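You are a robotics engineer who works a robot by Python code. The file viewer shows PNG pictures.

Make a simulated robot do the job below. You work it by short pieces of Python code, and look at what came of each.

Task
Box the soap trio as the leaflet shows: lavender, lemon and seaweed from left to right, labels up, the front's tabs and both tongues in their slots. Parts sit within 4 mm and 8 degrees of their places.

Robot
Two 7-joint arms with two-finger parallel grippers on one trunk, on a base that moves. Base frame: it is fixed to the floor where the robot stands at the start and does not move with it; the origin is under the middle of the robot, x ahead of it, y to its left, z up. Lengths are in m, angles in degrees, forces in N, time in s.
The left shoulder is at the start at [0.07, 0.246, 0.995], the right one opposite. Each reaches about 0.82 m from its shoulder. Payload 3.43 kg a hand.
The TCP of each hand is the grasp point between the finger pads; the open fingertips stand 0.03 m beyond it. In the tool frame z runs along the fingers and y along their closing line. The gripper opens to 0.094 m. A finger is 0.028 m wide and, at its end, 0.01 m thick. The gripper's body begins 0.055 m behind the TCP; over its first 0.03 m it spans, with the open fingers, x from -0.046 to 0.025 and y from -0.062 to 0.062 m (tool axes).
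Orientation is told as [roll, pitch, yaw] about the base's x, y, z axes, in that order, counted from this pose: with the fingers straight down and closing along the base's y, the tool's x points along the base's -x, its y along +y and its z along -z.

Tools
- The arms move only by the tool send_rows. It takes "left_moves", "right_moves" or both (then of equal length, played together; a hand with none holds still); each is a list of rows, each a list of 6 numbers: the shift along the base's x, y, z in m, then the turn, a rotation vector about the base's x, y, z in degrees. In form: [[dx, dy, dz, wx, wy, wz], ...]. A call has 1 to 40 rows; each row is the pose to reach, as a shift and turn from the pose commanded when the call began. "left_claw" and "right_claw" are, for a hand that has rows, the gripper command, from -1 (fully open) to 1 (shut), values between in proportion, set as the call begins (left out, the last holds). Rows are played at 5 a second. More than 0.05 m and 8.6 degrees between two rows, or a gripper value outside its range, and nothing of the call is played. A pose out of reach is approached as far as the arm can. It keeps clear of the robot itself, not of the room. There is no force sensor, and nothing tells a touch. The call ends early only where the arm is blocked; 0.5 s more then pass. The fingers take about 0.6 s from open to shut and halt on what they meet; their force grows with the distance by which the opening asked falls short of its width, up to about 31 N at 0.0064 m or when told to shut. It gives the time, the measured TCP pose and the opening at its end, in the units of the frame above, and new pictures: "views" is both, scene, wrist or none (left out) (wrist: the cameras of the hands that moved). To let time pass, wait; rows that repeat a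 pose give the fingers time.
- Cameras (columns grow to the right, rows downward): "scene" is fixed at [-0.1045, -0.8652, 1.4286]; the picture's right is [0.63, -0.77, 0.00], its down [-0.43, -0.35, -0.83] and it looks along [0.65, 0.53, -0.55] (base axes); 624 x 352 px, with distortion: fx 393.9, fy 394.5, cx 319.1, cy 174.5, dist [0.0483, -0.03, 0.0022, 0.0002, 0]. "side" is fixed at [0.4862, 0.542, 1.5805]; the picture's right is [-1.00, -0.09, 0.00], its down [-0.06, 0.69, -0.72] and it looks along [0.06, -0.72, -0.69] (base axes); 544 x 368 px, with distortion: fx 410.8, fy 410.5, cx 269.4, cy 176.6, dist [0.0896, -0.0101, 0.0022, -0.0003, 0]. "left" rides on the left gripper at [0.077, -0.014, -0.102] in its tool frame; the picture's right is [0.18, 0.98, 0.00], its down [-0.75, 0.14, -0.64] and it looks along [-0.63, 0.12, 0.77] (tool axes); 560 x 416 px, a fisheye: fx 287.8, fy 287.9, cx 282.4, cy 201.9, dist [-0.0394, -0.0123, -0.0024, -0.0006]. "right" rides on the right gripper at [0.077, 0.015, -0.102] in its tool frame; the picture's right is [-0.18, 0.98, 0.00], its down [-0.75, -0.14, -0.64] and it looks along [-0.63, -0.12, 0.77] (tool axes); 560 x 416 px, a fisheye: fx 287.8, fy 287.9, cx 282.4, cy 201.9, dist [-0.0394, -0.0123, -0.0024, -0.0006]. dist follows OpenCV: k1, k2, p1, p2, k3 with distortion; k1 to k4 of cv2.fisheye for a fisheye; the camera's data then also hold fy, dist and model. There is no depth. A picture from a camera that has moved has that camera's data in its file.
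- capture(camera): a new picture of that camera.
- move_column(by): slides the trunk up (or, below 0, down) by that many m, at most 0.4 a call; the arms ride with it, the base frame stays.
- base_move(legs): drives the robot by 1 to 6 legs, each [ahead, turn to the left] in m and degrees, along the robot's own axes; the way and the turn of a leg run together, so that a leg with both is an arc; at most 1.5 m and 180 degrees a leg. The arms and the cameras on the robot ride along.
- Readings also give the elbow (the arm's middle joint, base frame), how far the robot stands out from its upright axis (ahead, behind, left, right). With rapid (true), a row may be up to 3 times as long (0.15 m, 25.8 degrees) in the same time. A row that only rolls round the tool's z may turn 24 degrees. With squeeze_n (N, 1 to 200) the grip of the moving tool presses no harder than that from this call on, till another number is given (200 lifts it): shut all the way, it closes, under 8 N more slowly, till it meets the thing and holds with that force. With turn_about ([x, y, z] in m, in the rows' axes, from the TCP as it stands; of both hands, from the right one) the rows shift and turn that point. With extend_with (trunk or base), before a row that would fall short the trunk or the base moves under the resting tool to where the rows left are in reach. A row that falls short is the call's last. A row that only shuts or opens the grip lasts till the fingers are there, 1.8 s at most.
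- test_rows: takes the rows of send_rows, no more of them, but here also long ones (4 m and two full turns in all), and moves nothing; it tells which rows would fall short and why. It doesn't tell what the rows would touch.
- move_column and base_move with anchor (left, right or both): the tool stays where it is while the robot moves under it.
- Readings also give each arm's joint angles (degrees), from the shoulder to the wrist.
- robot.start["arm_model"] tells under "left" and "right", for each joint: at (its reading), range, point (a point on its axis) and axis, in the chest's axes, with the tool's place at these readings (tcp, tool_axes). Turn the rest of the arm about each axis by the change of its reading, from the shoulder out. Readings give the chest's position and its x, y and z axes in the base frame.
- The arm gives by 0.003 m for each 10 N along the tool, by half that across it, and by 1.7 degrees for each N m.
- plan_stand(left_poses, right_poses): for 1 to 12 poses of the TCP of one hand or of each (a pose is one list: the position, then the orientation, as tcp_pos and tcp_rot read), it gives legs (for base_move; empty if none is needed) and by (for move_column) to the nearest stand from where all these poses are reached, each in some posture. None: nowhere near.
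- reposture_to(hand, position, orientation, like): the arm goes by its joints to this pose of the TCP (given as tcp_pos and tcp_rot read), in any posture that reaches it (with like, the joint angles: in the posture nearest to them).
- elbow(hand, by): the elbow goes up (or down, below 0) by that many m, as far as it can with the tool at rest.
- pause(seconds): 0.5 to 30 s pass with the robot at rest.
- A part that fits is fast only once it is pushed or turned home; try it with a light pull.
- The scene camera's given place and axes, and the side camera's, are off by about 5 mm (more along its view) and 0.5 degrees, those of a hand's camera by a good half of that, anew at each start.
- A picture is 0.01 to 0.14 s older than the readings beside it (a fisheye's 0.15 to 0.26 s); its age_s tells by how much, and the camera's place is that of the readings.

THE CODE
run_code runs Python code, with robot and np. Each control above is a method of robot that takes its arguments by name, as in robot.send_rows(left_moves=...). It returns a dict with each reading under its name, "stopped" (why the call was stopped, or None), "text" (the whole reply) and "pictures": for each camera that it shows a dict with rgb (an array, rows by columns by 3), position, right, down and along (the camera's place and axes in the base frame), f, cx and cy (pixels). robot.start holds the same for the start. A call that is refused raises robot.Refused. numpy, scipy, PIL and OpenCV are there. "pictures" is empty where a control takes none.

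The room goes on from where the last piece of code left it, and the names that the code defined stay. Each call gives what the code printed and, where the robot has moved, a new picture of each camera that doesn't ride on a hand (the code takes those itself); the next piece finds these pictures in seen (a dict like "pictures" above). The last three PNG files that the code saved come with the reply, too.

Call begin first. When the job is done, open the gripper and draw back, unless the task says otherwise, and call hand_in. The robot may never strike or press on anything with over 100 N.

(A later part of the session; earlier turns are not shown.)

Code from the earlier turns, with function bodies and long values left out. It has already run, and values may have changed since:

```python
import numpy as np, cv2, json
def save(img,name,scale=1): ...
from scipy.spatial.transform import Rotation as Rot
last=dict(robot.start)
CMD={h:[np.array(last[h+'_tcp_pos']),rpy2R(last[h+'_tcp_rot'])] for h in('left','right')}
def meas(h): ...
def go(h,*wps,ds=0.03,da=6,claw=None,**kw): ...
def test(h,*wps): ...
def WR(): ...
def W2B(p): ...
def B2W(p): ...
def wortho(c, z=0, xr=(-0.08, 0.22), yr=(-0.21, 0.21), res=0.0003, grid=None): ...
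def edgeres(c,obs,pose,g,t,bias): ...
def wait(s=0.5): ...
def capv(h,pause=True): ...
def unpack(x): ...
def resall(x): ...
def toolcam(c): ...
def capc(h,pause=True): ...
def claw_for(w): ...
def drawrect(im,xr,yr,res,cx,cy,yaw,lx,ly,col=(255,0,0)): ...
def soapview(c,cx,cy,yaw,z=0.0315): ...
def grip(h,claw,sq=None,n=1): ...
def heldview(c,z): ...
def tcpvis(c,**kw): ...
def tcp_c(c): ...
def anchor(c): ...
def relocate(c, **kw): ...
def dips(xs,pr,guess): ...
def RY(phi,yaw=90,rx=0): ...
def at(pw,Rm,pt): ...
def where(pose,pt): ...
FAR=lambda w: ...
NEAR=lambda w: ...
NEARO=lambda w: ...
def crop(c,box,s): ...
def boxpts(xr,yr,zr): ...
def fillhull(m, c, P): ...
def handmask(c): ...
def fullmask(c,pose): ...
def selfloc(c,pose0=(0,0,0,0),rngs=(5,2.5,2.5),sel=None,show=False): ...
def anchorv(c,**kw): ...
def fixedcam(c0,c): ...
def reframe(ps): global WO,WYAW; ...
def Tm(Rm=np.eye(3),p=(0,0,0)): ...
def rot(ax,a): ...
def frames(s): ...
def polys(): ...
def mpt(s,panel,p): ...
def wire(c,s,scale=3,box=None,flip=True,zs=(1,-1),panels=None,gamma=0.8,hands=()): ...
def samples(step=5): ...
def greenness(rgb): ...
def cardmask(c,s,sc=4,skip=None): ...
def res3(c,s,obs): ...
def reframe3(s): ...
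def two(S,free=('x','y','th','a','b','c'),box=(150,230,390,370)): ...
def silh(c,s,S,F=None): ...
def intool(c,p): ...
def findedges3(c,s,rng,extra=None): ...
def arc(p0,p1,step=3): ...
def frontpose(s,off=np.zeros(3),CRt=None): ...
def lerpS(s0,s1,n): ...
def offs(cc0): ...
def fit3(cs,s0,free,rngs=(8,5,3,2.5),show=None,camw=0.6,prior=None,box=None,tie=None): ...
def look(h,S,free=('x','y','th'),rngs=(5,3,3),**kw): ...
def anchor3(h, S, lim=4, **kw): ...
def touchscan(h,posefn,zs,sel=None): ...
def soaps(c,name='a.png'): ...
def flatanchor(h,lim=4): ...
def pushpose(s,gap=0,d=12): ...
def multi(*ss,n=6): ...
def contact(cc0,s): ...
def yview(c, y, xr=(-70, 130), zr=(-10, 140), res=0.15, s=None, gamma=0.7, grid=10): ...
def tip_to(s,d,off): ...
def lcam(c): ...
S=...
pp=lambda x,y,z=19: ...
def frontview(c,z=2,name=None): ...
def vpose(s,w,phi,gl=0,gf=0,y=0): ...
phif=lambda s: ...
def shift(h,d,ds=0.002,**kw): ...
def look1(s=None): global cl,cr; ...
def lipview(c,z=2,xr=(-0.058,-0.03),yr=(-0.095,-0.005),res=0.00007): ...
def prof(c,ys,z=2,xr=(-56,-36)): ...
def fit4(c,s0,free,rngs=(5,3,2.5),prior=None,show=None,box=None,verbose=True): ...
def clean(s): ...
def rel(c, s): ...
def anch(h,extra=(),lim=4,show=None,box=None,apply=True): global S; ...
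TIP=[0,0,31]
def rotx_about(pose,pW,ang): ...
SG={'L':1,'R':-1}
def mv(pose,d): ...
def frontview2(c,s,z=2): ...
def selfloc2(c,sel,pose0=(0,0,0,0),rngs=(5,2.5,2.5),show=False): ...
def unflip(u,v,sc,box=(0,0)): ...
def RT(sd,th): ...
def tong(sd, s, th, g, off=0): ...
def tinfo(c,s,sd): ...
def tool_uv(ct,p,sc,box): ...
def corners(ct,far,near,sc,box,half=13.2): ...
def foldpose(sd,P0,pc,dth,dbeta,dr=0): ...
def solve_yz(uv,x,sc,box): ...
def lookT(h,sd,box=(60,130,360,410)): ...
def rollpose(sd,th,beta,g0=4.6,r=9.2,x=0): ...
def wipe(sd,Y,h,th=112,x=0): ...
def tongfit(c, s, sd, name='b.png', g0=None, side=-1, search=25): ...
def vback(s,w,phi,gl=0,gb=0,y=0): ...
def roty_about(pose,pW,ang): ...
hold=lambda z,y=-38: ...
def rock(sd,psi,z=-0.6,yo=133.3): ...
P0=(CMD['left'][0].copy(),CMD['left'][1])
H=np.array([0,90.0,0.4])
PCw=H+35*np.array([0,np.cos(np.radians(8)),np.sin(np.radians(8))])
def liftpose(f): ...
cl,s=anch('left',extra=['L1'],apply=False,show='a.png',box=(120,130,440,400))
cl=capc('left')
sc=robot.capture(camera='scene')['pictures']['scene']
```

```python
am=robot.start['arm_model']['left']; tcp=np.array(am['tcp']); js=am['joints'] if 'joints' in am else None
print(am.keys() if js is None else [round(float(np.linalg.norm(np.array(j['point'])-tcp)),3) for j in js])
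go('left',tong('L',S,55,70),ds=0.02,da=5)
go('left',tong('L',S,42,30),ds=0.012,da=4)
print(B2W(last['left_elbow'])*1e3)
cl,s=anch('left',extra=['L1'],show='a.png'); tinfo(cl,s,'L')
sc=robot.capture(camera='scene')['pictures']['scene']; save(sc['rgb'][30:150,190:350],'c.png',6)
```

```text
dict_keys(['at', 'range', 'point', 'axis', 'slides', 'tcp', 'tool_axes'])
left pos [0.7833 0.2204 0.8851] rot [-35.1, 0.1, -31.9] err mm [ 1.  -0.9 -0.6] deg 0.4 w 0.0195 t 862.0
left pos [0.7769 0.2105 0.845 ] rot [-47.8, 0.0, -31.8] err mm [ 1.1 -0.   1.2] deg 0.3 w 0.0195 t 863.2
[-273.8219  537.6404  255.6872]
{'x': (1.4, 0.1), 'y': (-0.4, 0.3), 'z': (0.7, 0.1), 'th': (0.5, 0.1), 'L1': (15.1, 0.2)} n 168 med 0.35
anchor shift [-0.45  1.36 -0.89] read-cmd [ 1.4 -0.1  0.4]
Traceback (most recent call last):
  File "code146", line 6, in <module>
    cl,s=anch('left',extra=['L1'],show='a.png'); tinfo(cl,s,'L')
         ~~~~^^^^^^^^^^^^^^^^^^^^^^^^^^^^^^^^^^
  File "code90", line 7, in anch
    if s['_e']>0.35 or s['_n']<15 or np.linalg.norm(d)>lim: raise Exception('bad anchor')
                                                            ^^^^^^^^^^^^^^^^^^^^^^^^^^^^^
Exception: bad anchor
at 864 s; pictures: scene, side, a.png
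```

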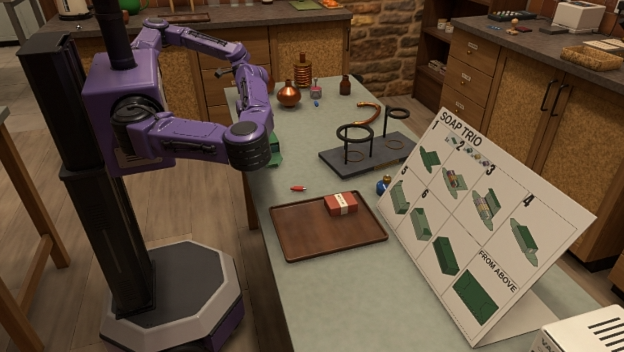

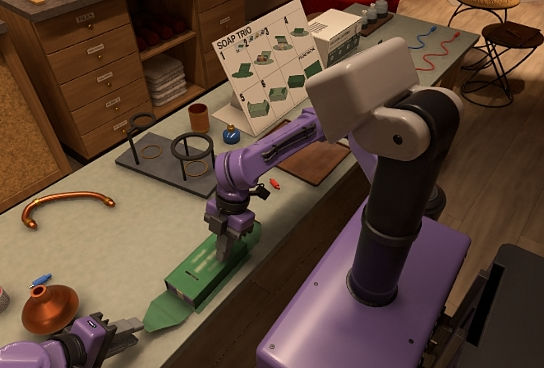

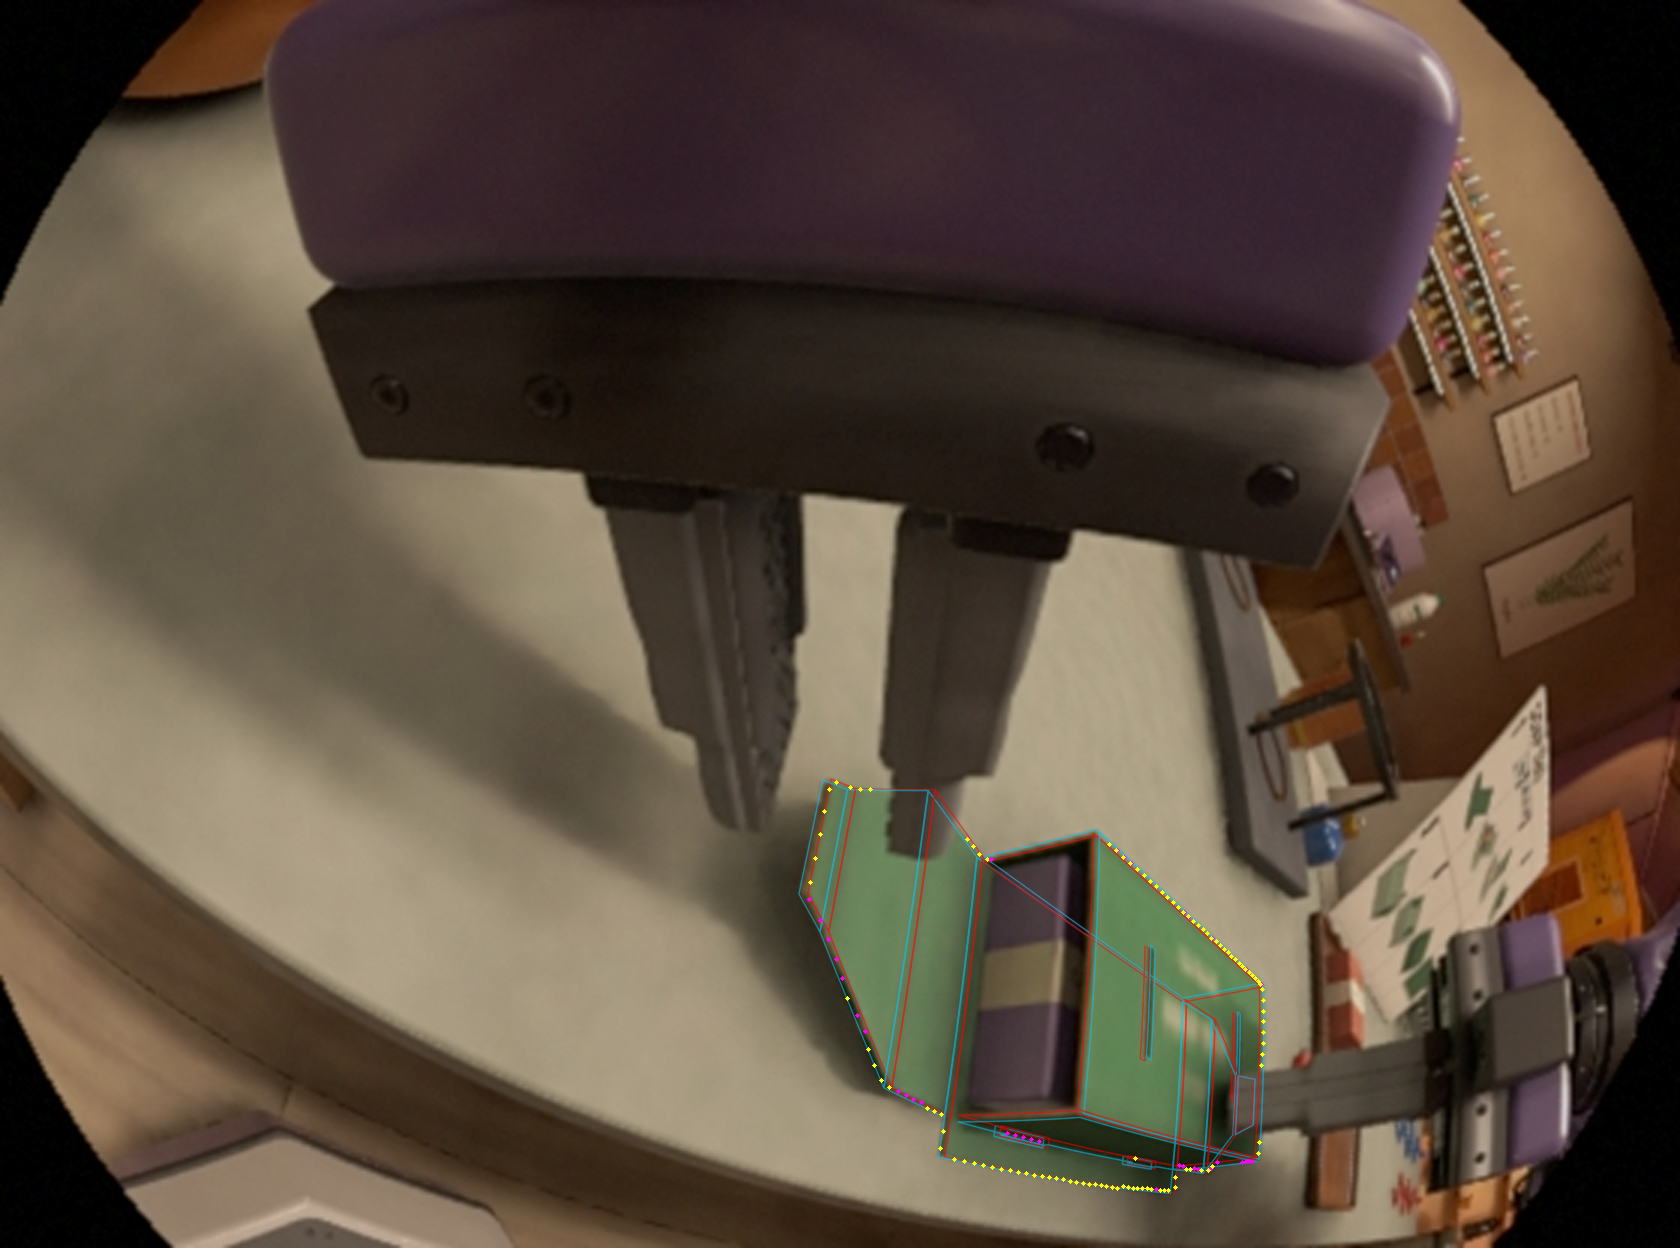

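```python
print([round(float(np.linalg.norm(np.array(p)-tcp)),3) for p in am['point']])
def anch(h,extra=(),lim=4,show=None,box=None,apply=True):
    c=capc(h); s=fit4(c,S,['x','y','z','th']+list(extra),show=show,box=box)
    p=rel(c,s); p=Rot.from_euler('z',-s['th'],degrees=True).apply(p)
    d=p-B2W(CMD[h][0])*1e3; print('anchor shift',d.round(2),'read-cmd',((meas(h)[0]-CMD[h][0])@WR()*1e3).round(1))
    if apply:
        if s['_e']>0.45 or s['_n']<15 or np.linalg.norm(d)>lim: raise Exception('bad anchor')
        CMD[h][0]=CMD[h][0]+WR()@d/1e3
        for k in extra: S[k]=s[k]
    return c,s
cl,s=anch('left',extra=['L1'])
go('left',tong('L',S,38,14,off=-1.5),tong('L',S,38,5.5,off=-1),ds=0.003,claw=claw_for(0.015))
cl,s=anch('left',extra=['L1'],apply=False); tinfo(cl,s,'L')
save(crop(cl,(230,210,330,320),8),'b.png')
```

```text
[0.44, 0.443, 0.416, 0.392, 0.314, 0.19, 0.135]
{'x': (1.7, 0.1), 'y': (-0.4, 0.3), 'z': (0.2, 0.1), 'th': (0.4, 0.1), 'L1': (15.8, 0.2)} n 169 med 0.31
anchor shift [ 0.87  1.41 -0.36] read-cmd [ 1.4 -0.1  0.3]
left pos [0.7654 0.1952 0.8249] rot [-52.0, -0.2, -31.8] err mm [-2.  -1.8  0.6] deg 0.3 w 0.0155 t 866.4
{'x': (2.1, 0.1), 'y': (-2.3, 0.3), 'z': (0.9, 0.1), 'th': (0.3, 0.1), 'L1': (15.3, 0.2)} n 167 med 0.35
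anchor shift [-0.74  1.63  0.13] read-cmd [-0.7 -2.6  0.6]
crease in tool [-1.  -1.2 38.1]
tip in tool [-0.9  2.8 28.5]
at 867 s; pictures: scene, side, b.png
```

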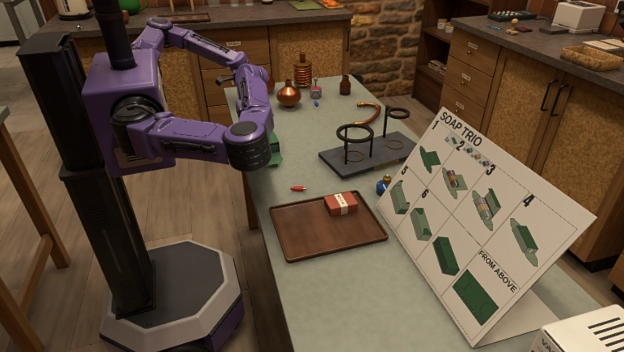

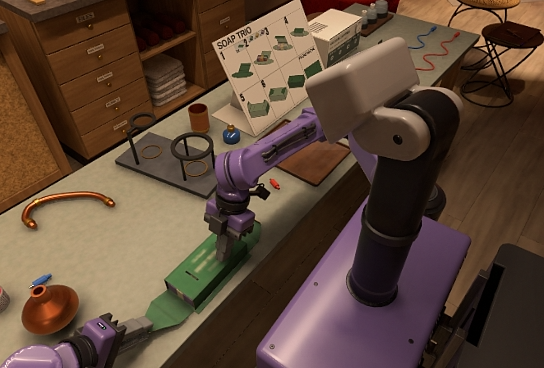

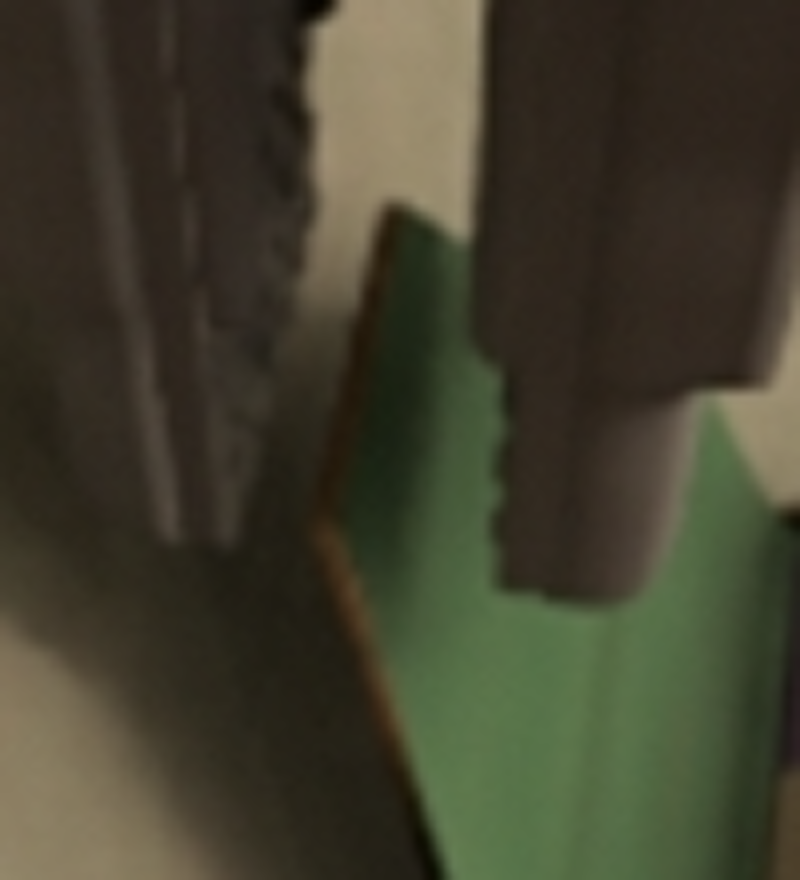

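```python
P=CMD['left']; go('left',(P[0]+P[1]@np.array([0,-0.0008,0.0017]),P[1]),ds=0.002)
grip('left',1,25); print(last['left_width'])
PG=(CMD['left'][0].copy(),CMD['left'][1]); PC=where(PG,[0,0,36.4]); print(PC)
go('left',*[foldpose('L',PG,PC,52*f,-2*f) for f in np.linspace(0,1,14)[1:]],ds=0.01,da=5)
S.update(L1=12,L2=3,L3=75)
def lookT(h,sd,box=None):
    box=box or ((60,130,360,410) if h=='right' else (200,130,500,410))
    c,s=anch(h,extra=[sd+'1',sd+'2'],apply=False,show='a.png',box=box); tinfo(c,s,sd)
    c2=dict(c); c2['rgb']=(255*(c['rgb']/255.)**0.6).astype(np.uint8)
    save(crop(c2,(230,230,330,330),8),'b.png'); print('w',last[h+'_width'])
    Rw=WR().T@tcp_c(c)[1]; th=np.degrees(np.arctan2(-Rw[2,2],-Rw[1,2]*SG[sd])); print('theta %.1f fold %.1f'%(th,th-s[sd+'1']-s[sd+'2']))
    return c,s
cl,s=lookT('left','L')
```

```text
left pos [0.7659 0.1941 0.8249] rot [-52.0, -0.2, -31.8] err mm [-0.6 -1.4  1. ] deg 0.3 w 0.0155 t 867.4
left pos [0.766  0.1941 0.8248] rot [-52.0, 0.0, -31.7] err mm [-0.5 -1.4  0.9] deg 0.1 w 0.0009 t 868.3
0.0009
[  0.     167.5176  22.4031]
left pos [0.7505 0.1702 0.8358] rot [0.2, 0.2, -31.5] err mm [-1.3 -1.4  0.6] deg 0.3 w 0.0008 t 871.5
{'x': (1.5, 0.1), 'y': (-2.6, 0.1), 'z': (1.1, 0.1), 'th': (0.3, 0.1), 'L1': (11.6, 0.4), 'L2': (7.4, 1.0)} n 118 med 0.21
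anchor shift [-0.76  1.44  0.93] read-cmd [-0.4 -1.9  0.8]
crease in tool [-0.9 -1.1 34.2]
tip in tool [-0.8 -1.8 23.7]
w 0.0008
theta 90.2 fold 71.3
at 872 s; pictures: scene, side, a.png, b.png
```

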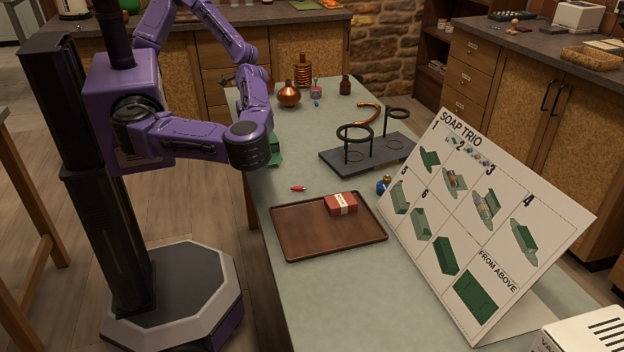

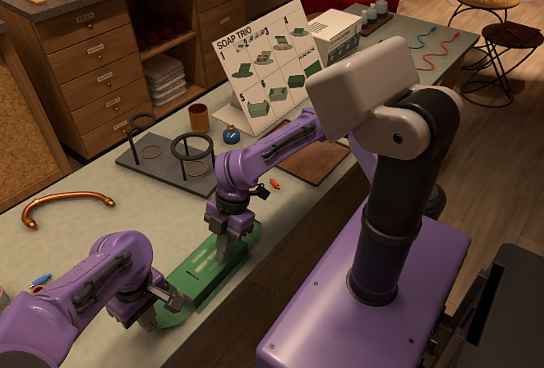

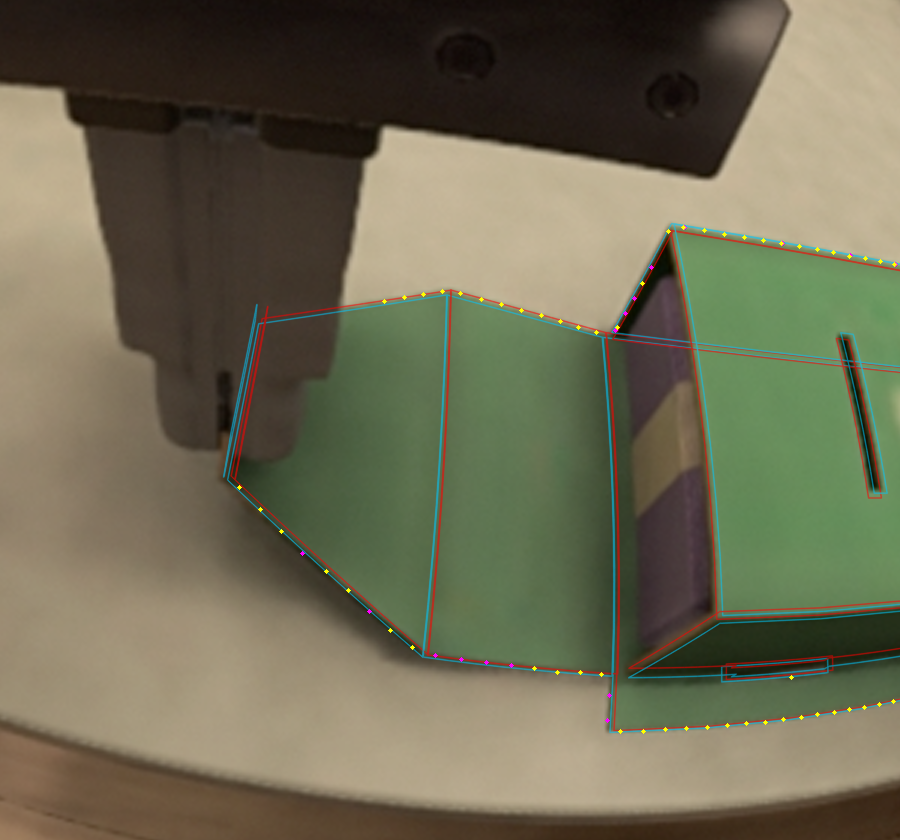

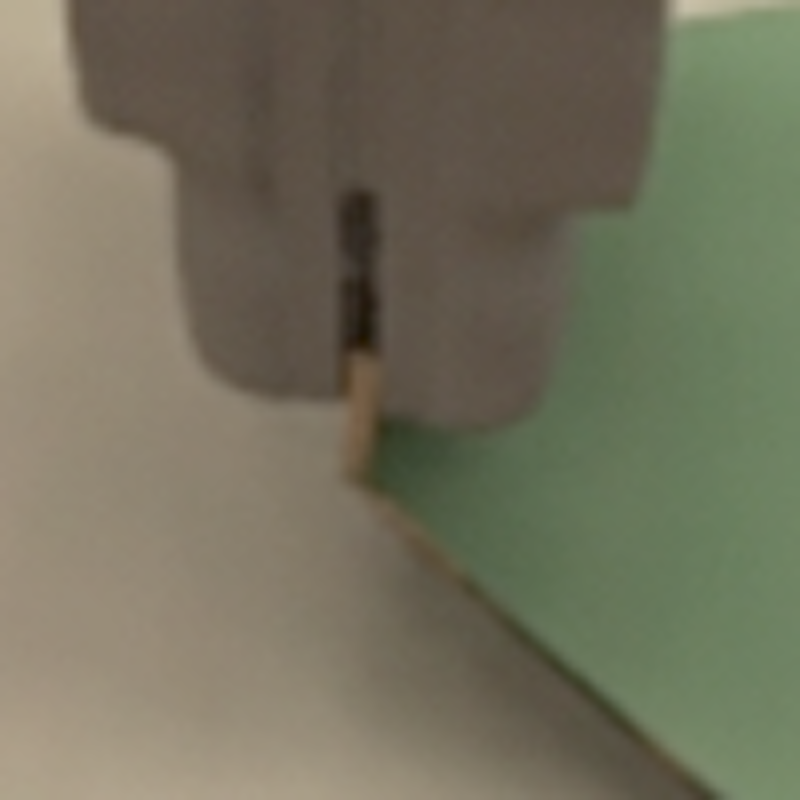

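```python
go('left',*[foldpose('L',PG,PC,52+31*f,-2-2*f) for f in np.linspace(0,1,9)[1:]],ds=0.01,da=5)
S.update(L1=9,L2=5,L3=105)
cl,s=lookT('left','L')
go('left',*[foldpose('L',PG,PC,83-31*f,-4+3*f) for f in np.linspace(0,1,8)[1:]],ds=0.01,da=5)
grip('left',claw_for(0.016),25)
go('left',mv(CMD['left'],[0,0,16]),ds=0.005)
go('left',wipe('L',190,45,105),claw=1,ds=0.01)
S.update(L1=14,L2=2,L3=77)
cl,s=anch('left',extra=['L1','L2']); tongfit(cl,s,'L',name='c.png',search=16)
```

```text
left pos [0.7421 0.1561 0.8274] rot [31.2, 0.2, -31.3] err mm [-0.3 -0.   0.2] deg 0.4 w 0.0008 t 874.0
{'x': (1.0, 0.2), 'y': (-3.4, 0.3), 'z': (-2.1, 0.3), 'th': (-0.2, 0.2), 'L1': (9.7, 0.5), 'L2': (3.4, 1.2)} n 45 med 0.19
anchor shift [-1.66  0.61  1.81] read-cmd [ 0.1 -0.4  0.2]
crease in tool [-1.9 -0.1 37.8]
tip in tool [-1.9  0.4 27.4]
w 0.0008
theta 121.1 fold 108.0
left pos [0.751  0.1712 0.8368] rot [-0.5, 0.1, -31.5] err mm [-0.7 -0.1  0.3] deg 0.5 w 0.0008 t 876.3
left pos [0.7509 0.1713 0.8369] rot [-0.1, -0.2, -31.3] err mm [-0.8 -0.   0.4] deg 0.3 w 0.0157 t 876.9
left pos [0.7516 0.1688 0.8532] rot [0.0, -0.1, -31.6] err mm [-0.1 -2.5  0.7] deg 0.1 w 0.0157 t 878.1
left pos [0.7631 0.1904 0.8563] rot [14.9, 0.2, -31.4] err mm [-0.5 -0.3 -0.1] deg 0.3 w 0.0001 t 879.1
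{'x': (0.4, 0.2), 'y': (-4.4, 0.1), 'z': (0.8, 0.2), 'th': (-0.0, 0.1), 'L1': (12.4, 0.6), 'L2': (5.5, 1.0)} n 83 med 0.33
anchor shift [-0.24  2.35  0.03] read-cmd [-0.2 -0.5 -0.2]
tongue fold 81.4 (dir 99.3) offs [ 1.2 -0.1] score 0.161
at 880 s; pictures: scene, side, a.png, b.png, c.png
```

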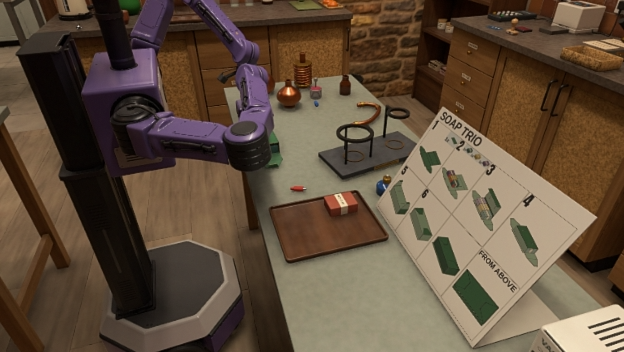

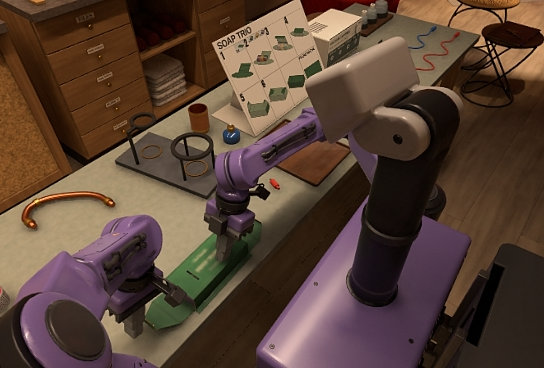

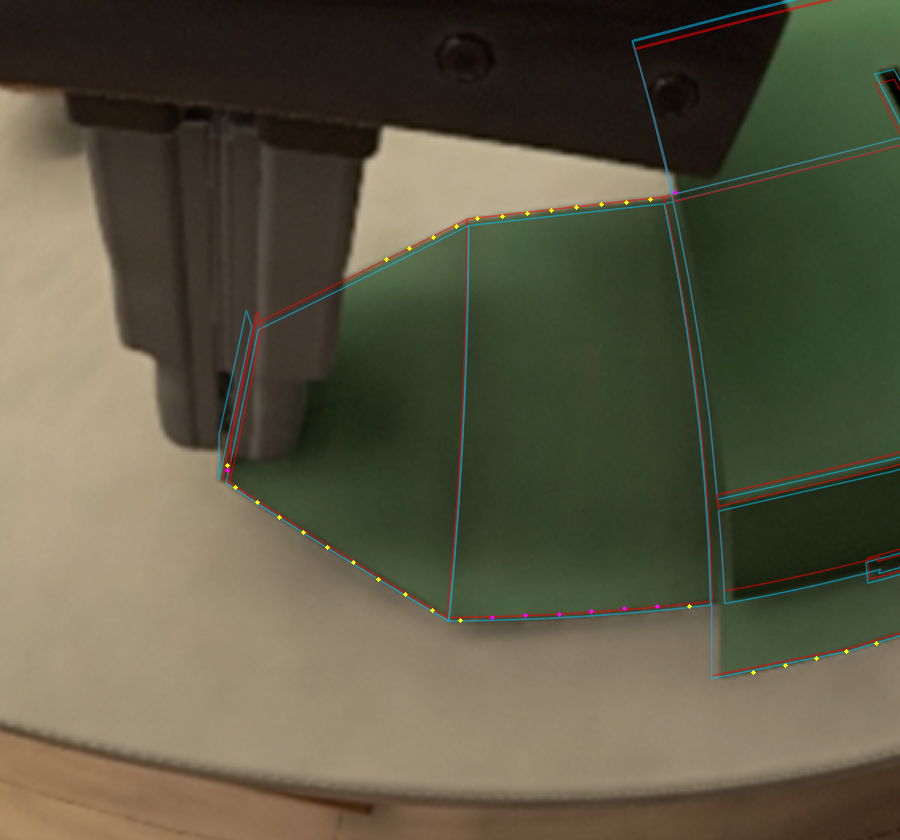

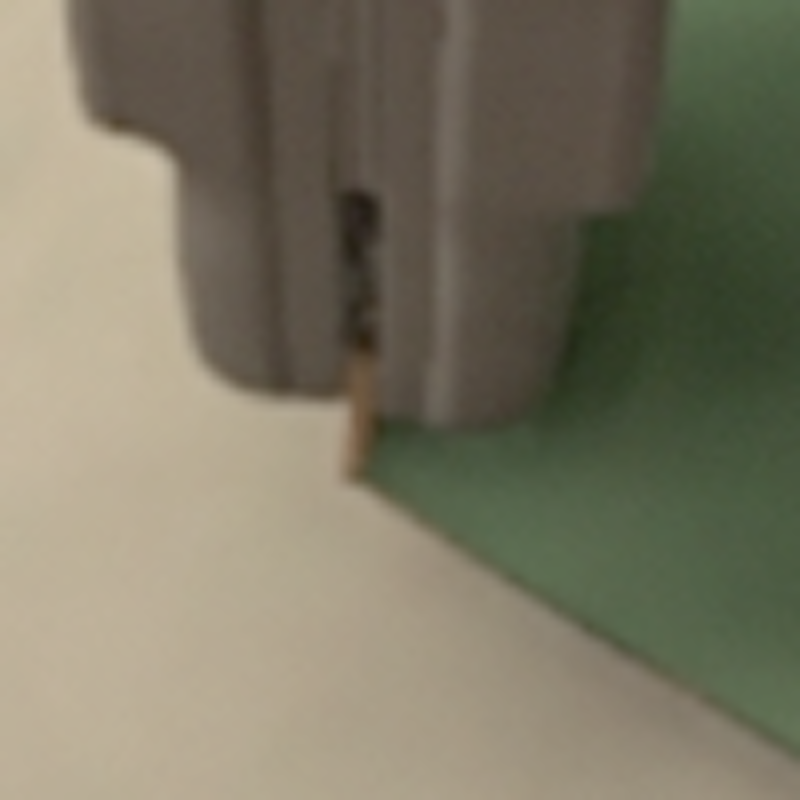

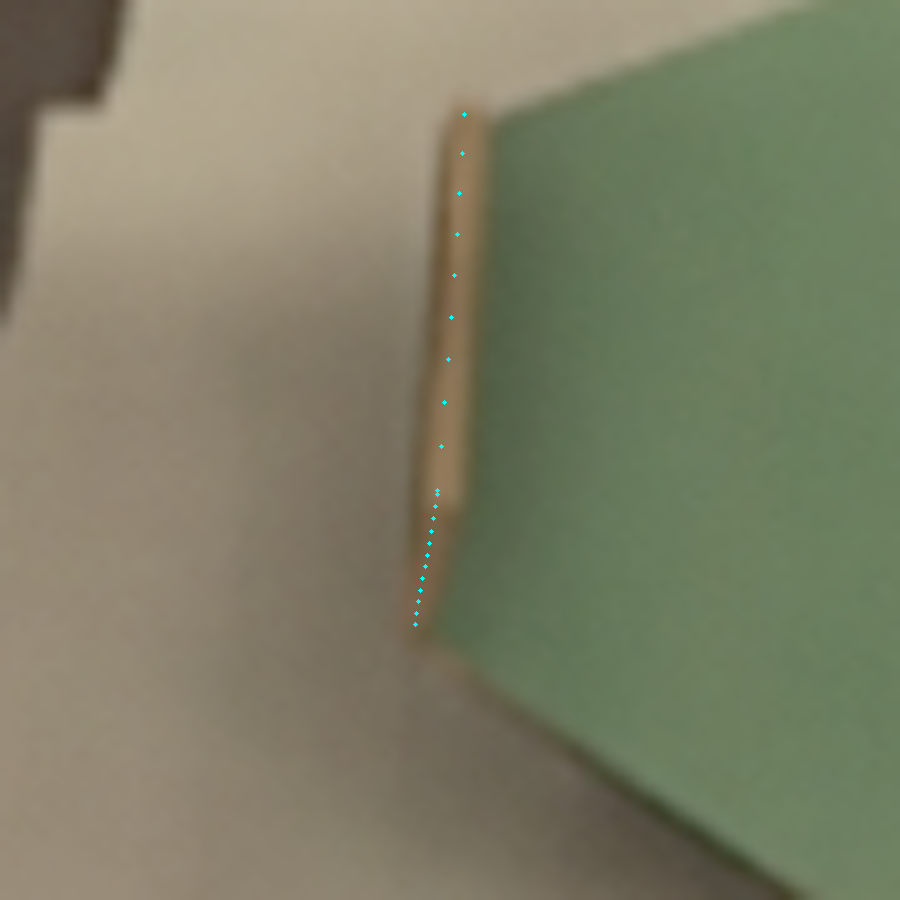

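```python
old=B2W(CMD['left'][0]).copy(); reframe([0.5,-3.8,0.1]); CMD['left'][0]=W2B(old)
go('left',wipe('L',180,36),ds=0.006,verbose=False)
cl,s=anch('left',extra=['L1','L2'])
go('left',wipe('L',174,29),wipe('L',172.5,25),wipe('L',172.8,16),ds=0.002)
S.update(L1=6,L2=4,L3=105)
cl,s=anch('left',extra=['L1','L2'],apply=False,show='a.png',box=(200,130,500,410)); tongfit(cl,s,'L',name='b.png',search=16)
```

```text
frame [0.6623 0.0248 0.7791] -31.450201616273567
{'x': (0.4, 0.2), 'y': (-0.1, 0.1), 'z': (0.0, 0.2), 'th': (-0.0, 0.2), 'L1': (12.9, 0.6), 'L2': (5.1, 0.9)} n 72 med 0.24
anchor shift [-0.88  0.38  0.29] read-cmd [-1.4  0.5  0.8]
left pos [0.7508 0.1688 0.8284] rot [22.1, 0.1, -31.3] err mm [ 0.1 -0.6  1.2] deg 0.2 w 0.0001 t 884.2
{'x': (1.5, 0.2), 'y': (0.4, 0.1), 'z': (1.3, 0.2), 'th': (-0.3, 0.1), 'L1': (7.1, 0.5), 'L2': (3.6, 1.0)} n 54 med 0.25
anchor shift [-0.18 -0.92  0.47] read-cmd [ 0.3 -0.5  1.2]
tongue fold 106.5 (dir 117.2) offs [0.6 0.1] score 0.147
at 885 s; pictures: scene, side, a.png, b.png
```

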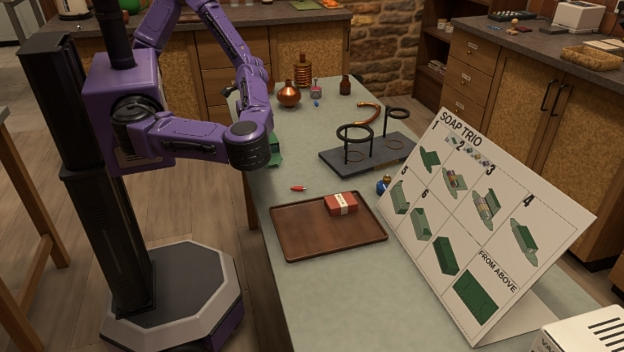

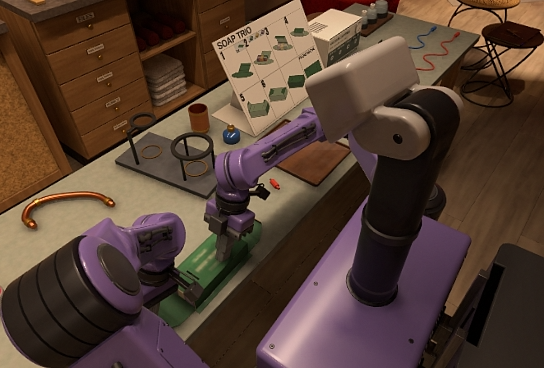

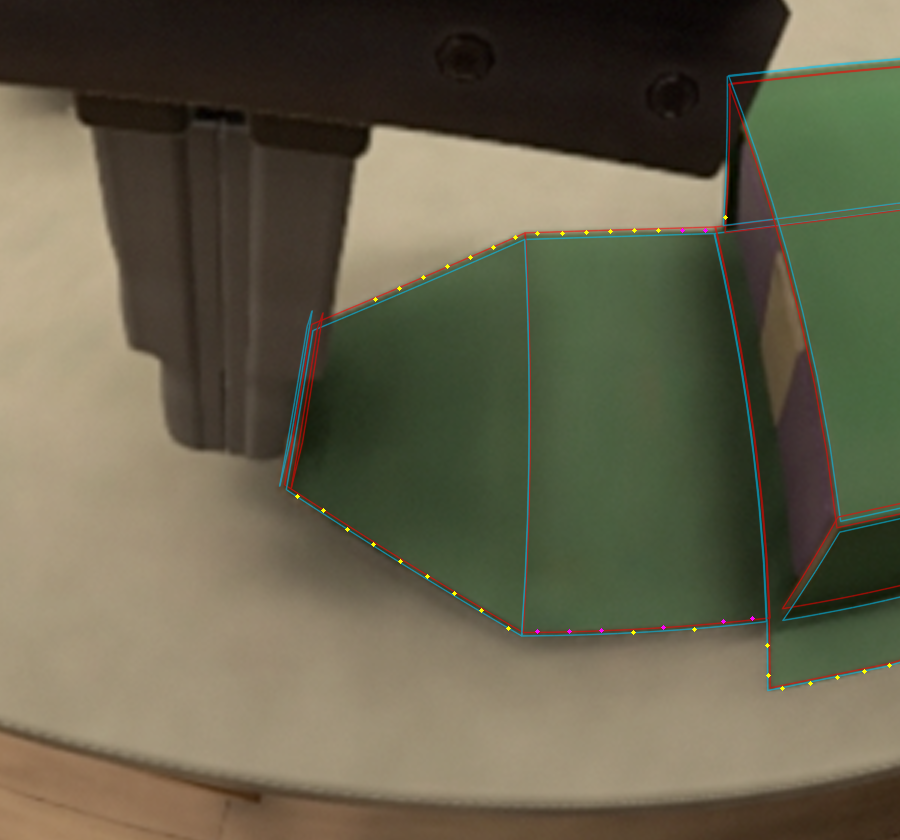

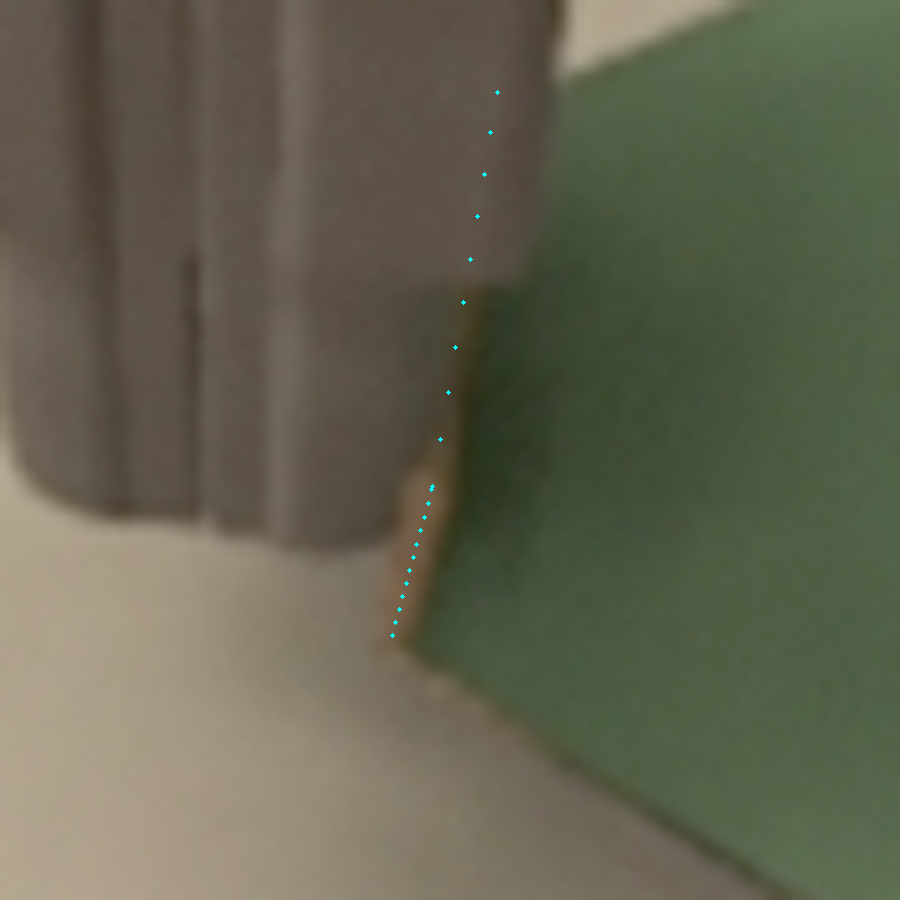

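```python
go('left',wipe('L',173.0,8.3),ds=0.0015)
S.update(L1=1,L2=3,L3=115)
cl,s=anch('left',extra=['L1','L2'],apply=False,show='a.png',box=(200,130,500,410)); tongfit(cl,s,'L',name='b.png',search=8)
```

```text
left pos [0.7503 0.1684 0.8189] rot [22.1, 0.0, -31.3] err mm [-0.5 -1.2 -0.6] deg 0.2 w 0.0001 t 886.1
{'x': (-0.2, 0.2), 'y': (0.7, 0.1), 'z': (0.4, 0.2), 'th': (-0.2, 0.1), 'L1': (3.2, 0.5), 'L2': (1.0, 1.0)} n 50 med 0.20
anchor shift [ 0.02 -0.48  0.51] read-cmd [ 0.2 -1.3 -0.6]
tongue fold 112.4 (dir 116.5) offs [0.2 0.7] score 0.142
at 887 s; pictures: scene, side, a.png, b.png
```

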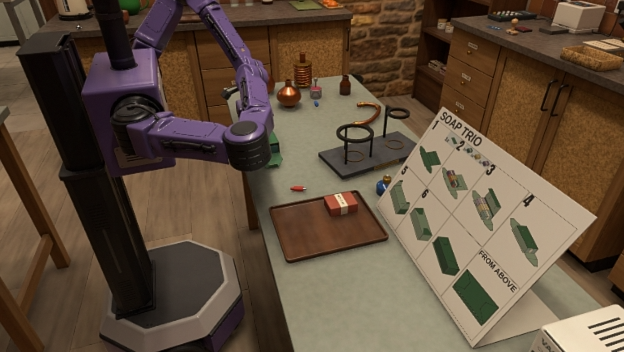

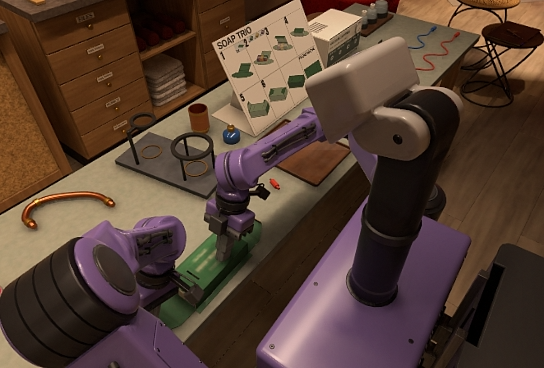

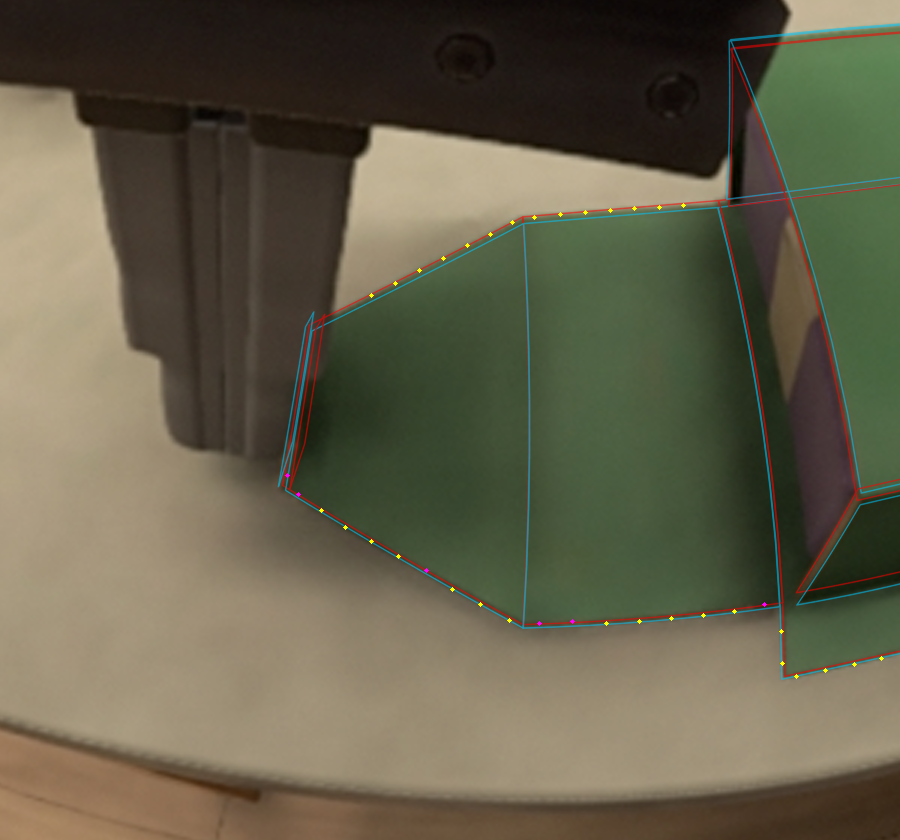

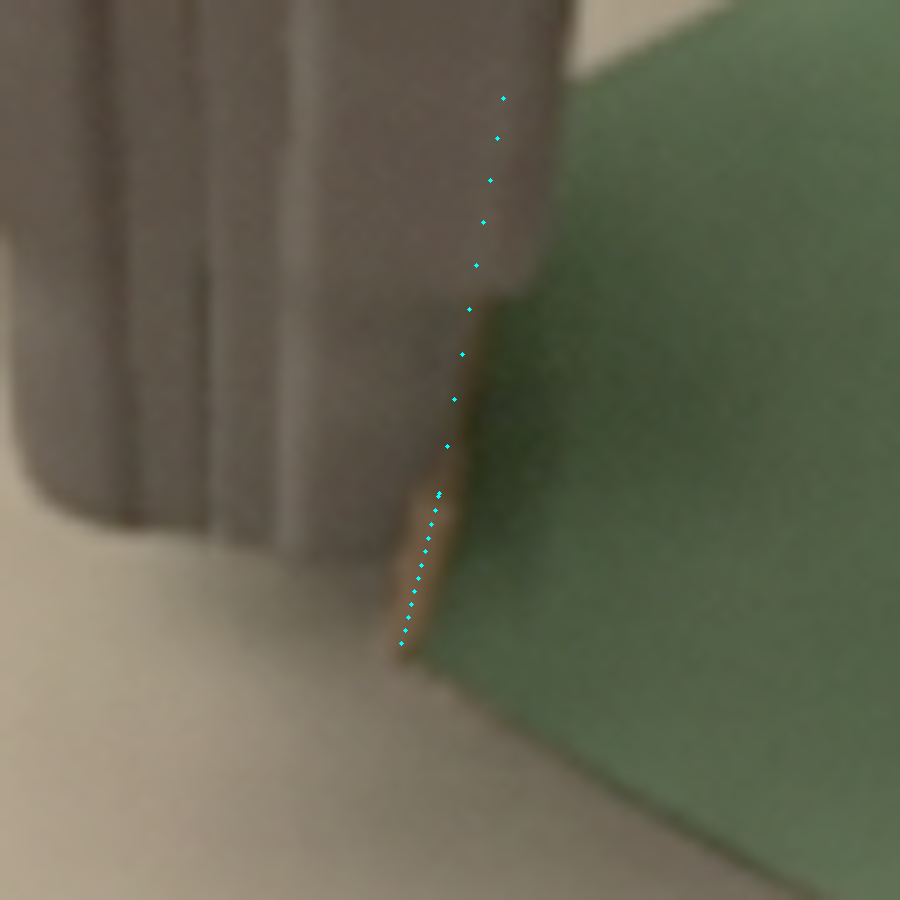

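```python
go('left',wipe('L',173.2,5.3,114),ds=0.001,da=1)
S.update(L1=1,L2=1,L3=118)
cl,s=anch('left',extra=['L1','L2'],apply=False); tongfit(cl,s,'L',name='a.png',search=8)
go('left',wipe('L',177,9,114),wipe('L',188,22),ds=0.003,verbose=False)
go('left',wipe('L',198,36,100,x=5),ds=0.012,verbose=False)
S.update(L1=10,L2=2,L3=90)
cl,s=anch('left',extra=['L1','L2']); tongfit(cl,s,'L',name='b.png',search=8); print(B2W(cl['position']).round(3))
go('left',wipe('L',186,36,112),ds=0.012,verbose=False)
cl,s=anch('left',extra=['L1','L2']); tongfit(cl,s,'L',name='c.png',search=8); print(B2W(cl['position']).round(3))
```

```text
left pos [0.7509 0.1684 0.8179] rot [23.9, 0.2, -31.2] err mm [ 0.6 -0.4  1.5] deg 0.3 w 0.0001 t 887.7
{'x': (0.4, 0.2), 'y': (0.7, 0.1), 'z': (0.6, 0.2), 'th': (-0.3, 0.1), 'L1': (1.4, 0.5), 'L2': (0.2, 0.9)} n 48 med 0.14
anchor shift [-0.08 -0.33  0.69] read-cmd [ 0.6 -0.1  1.3]
tongue fold 115.3 (dir 116.9) offs [0.4 0.6] score 0.140
{'x': (0.4, 0.2), 'y': (-1.6, 0.1), 'z': (-0.2, 0.2), 'th': (0.4, 0.1), 'L1': (7.7, 0.6), 'L2': (6.9, 0.6)} n 98 med 0.30
anchor shift [ 1.25  0.59 -0.27] read-cmd [1.4 0.1 0.5]
tongue fold 83.1 (dir 97.7) offs [ 2.4 -0.2] score 0.138
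[-0.073  0.17   0.166]
{'x': (-0.1, 0.2), 'y': (-0.1, 0.1), 'z': (0.8, 0.2), 'th': (-0.1, 0.2), 'L1': (7.1, 0.6), 'L2': (1.2, 0.9)} n 73 med 0.22
anchor shift [-0.9  -1.14 -0.08] read-cmd [ 0.7 -1.2 -0.5]
tongue fold 92.8 (dir 101.1) offs [0.6 0.4] score 0.169
[-0.079  0.131  0.159]
at 893 s; pictures: scene, side, a.png, b.png, c.png
```

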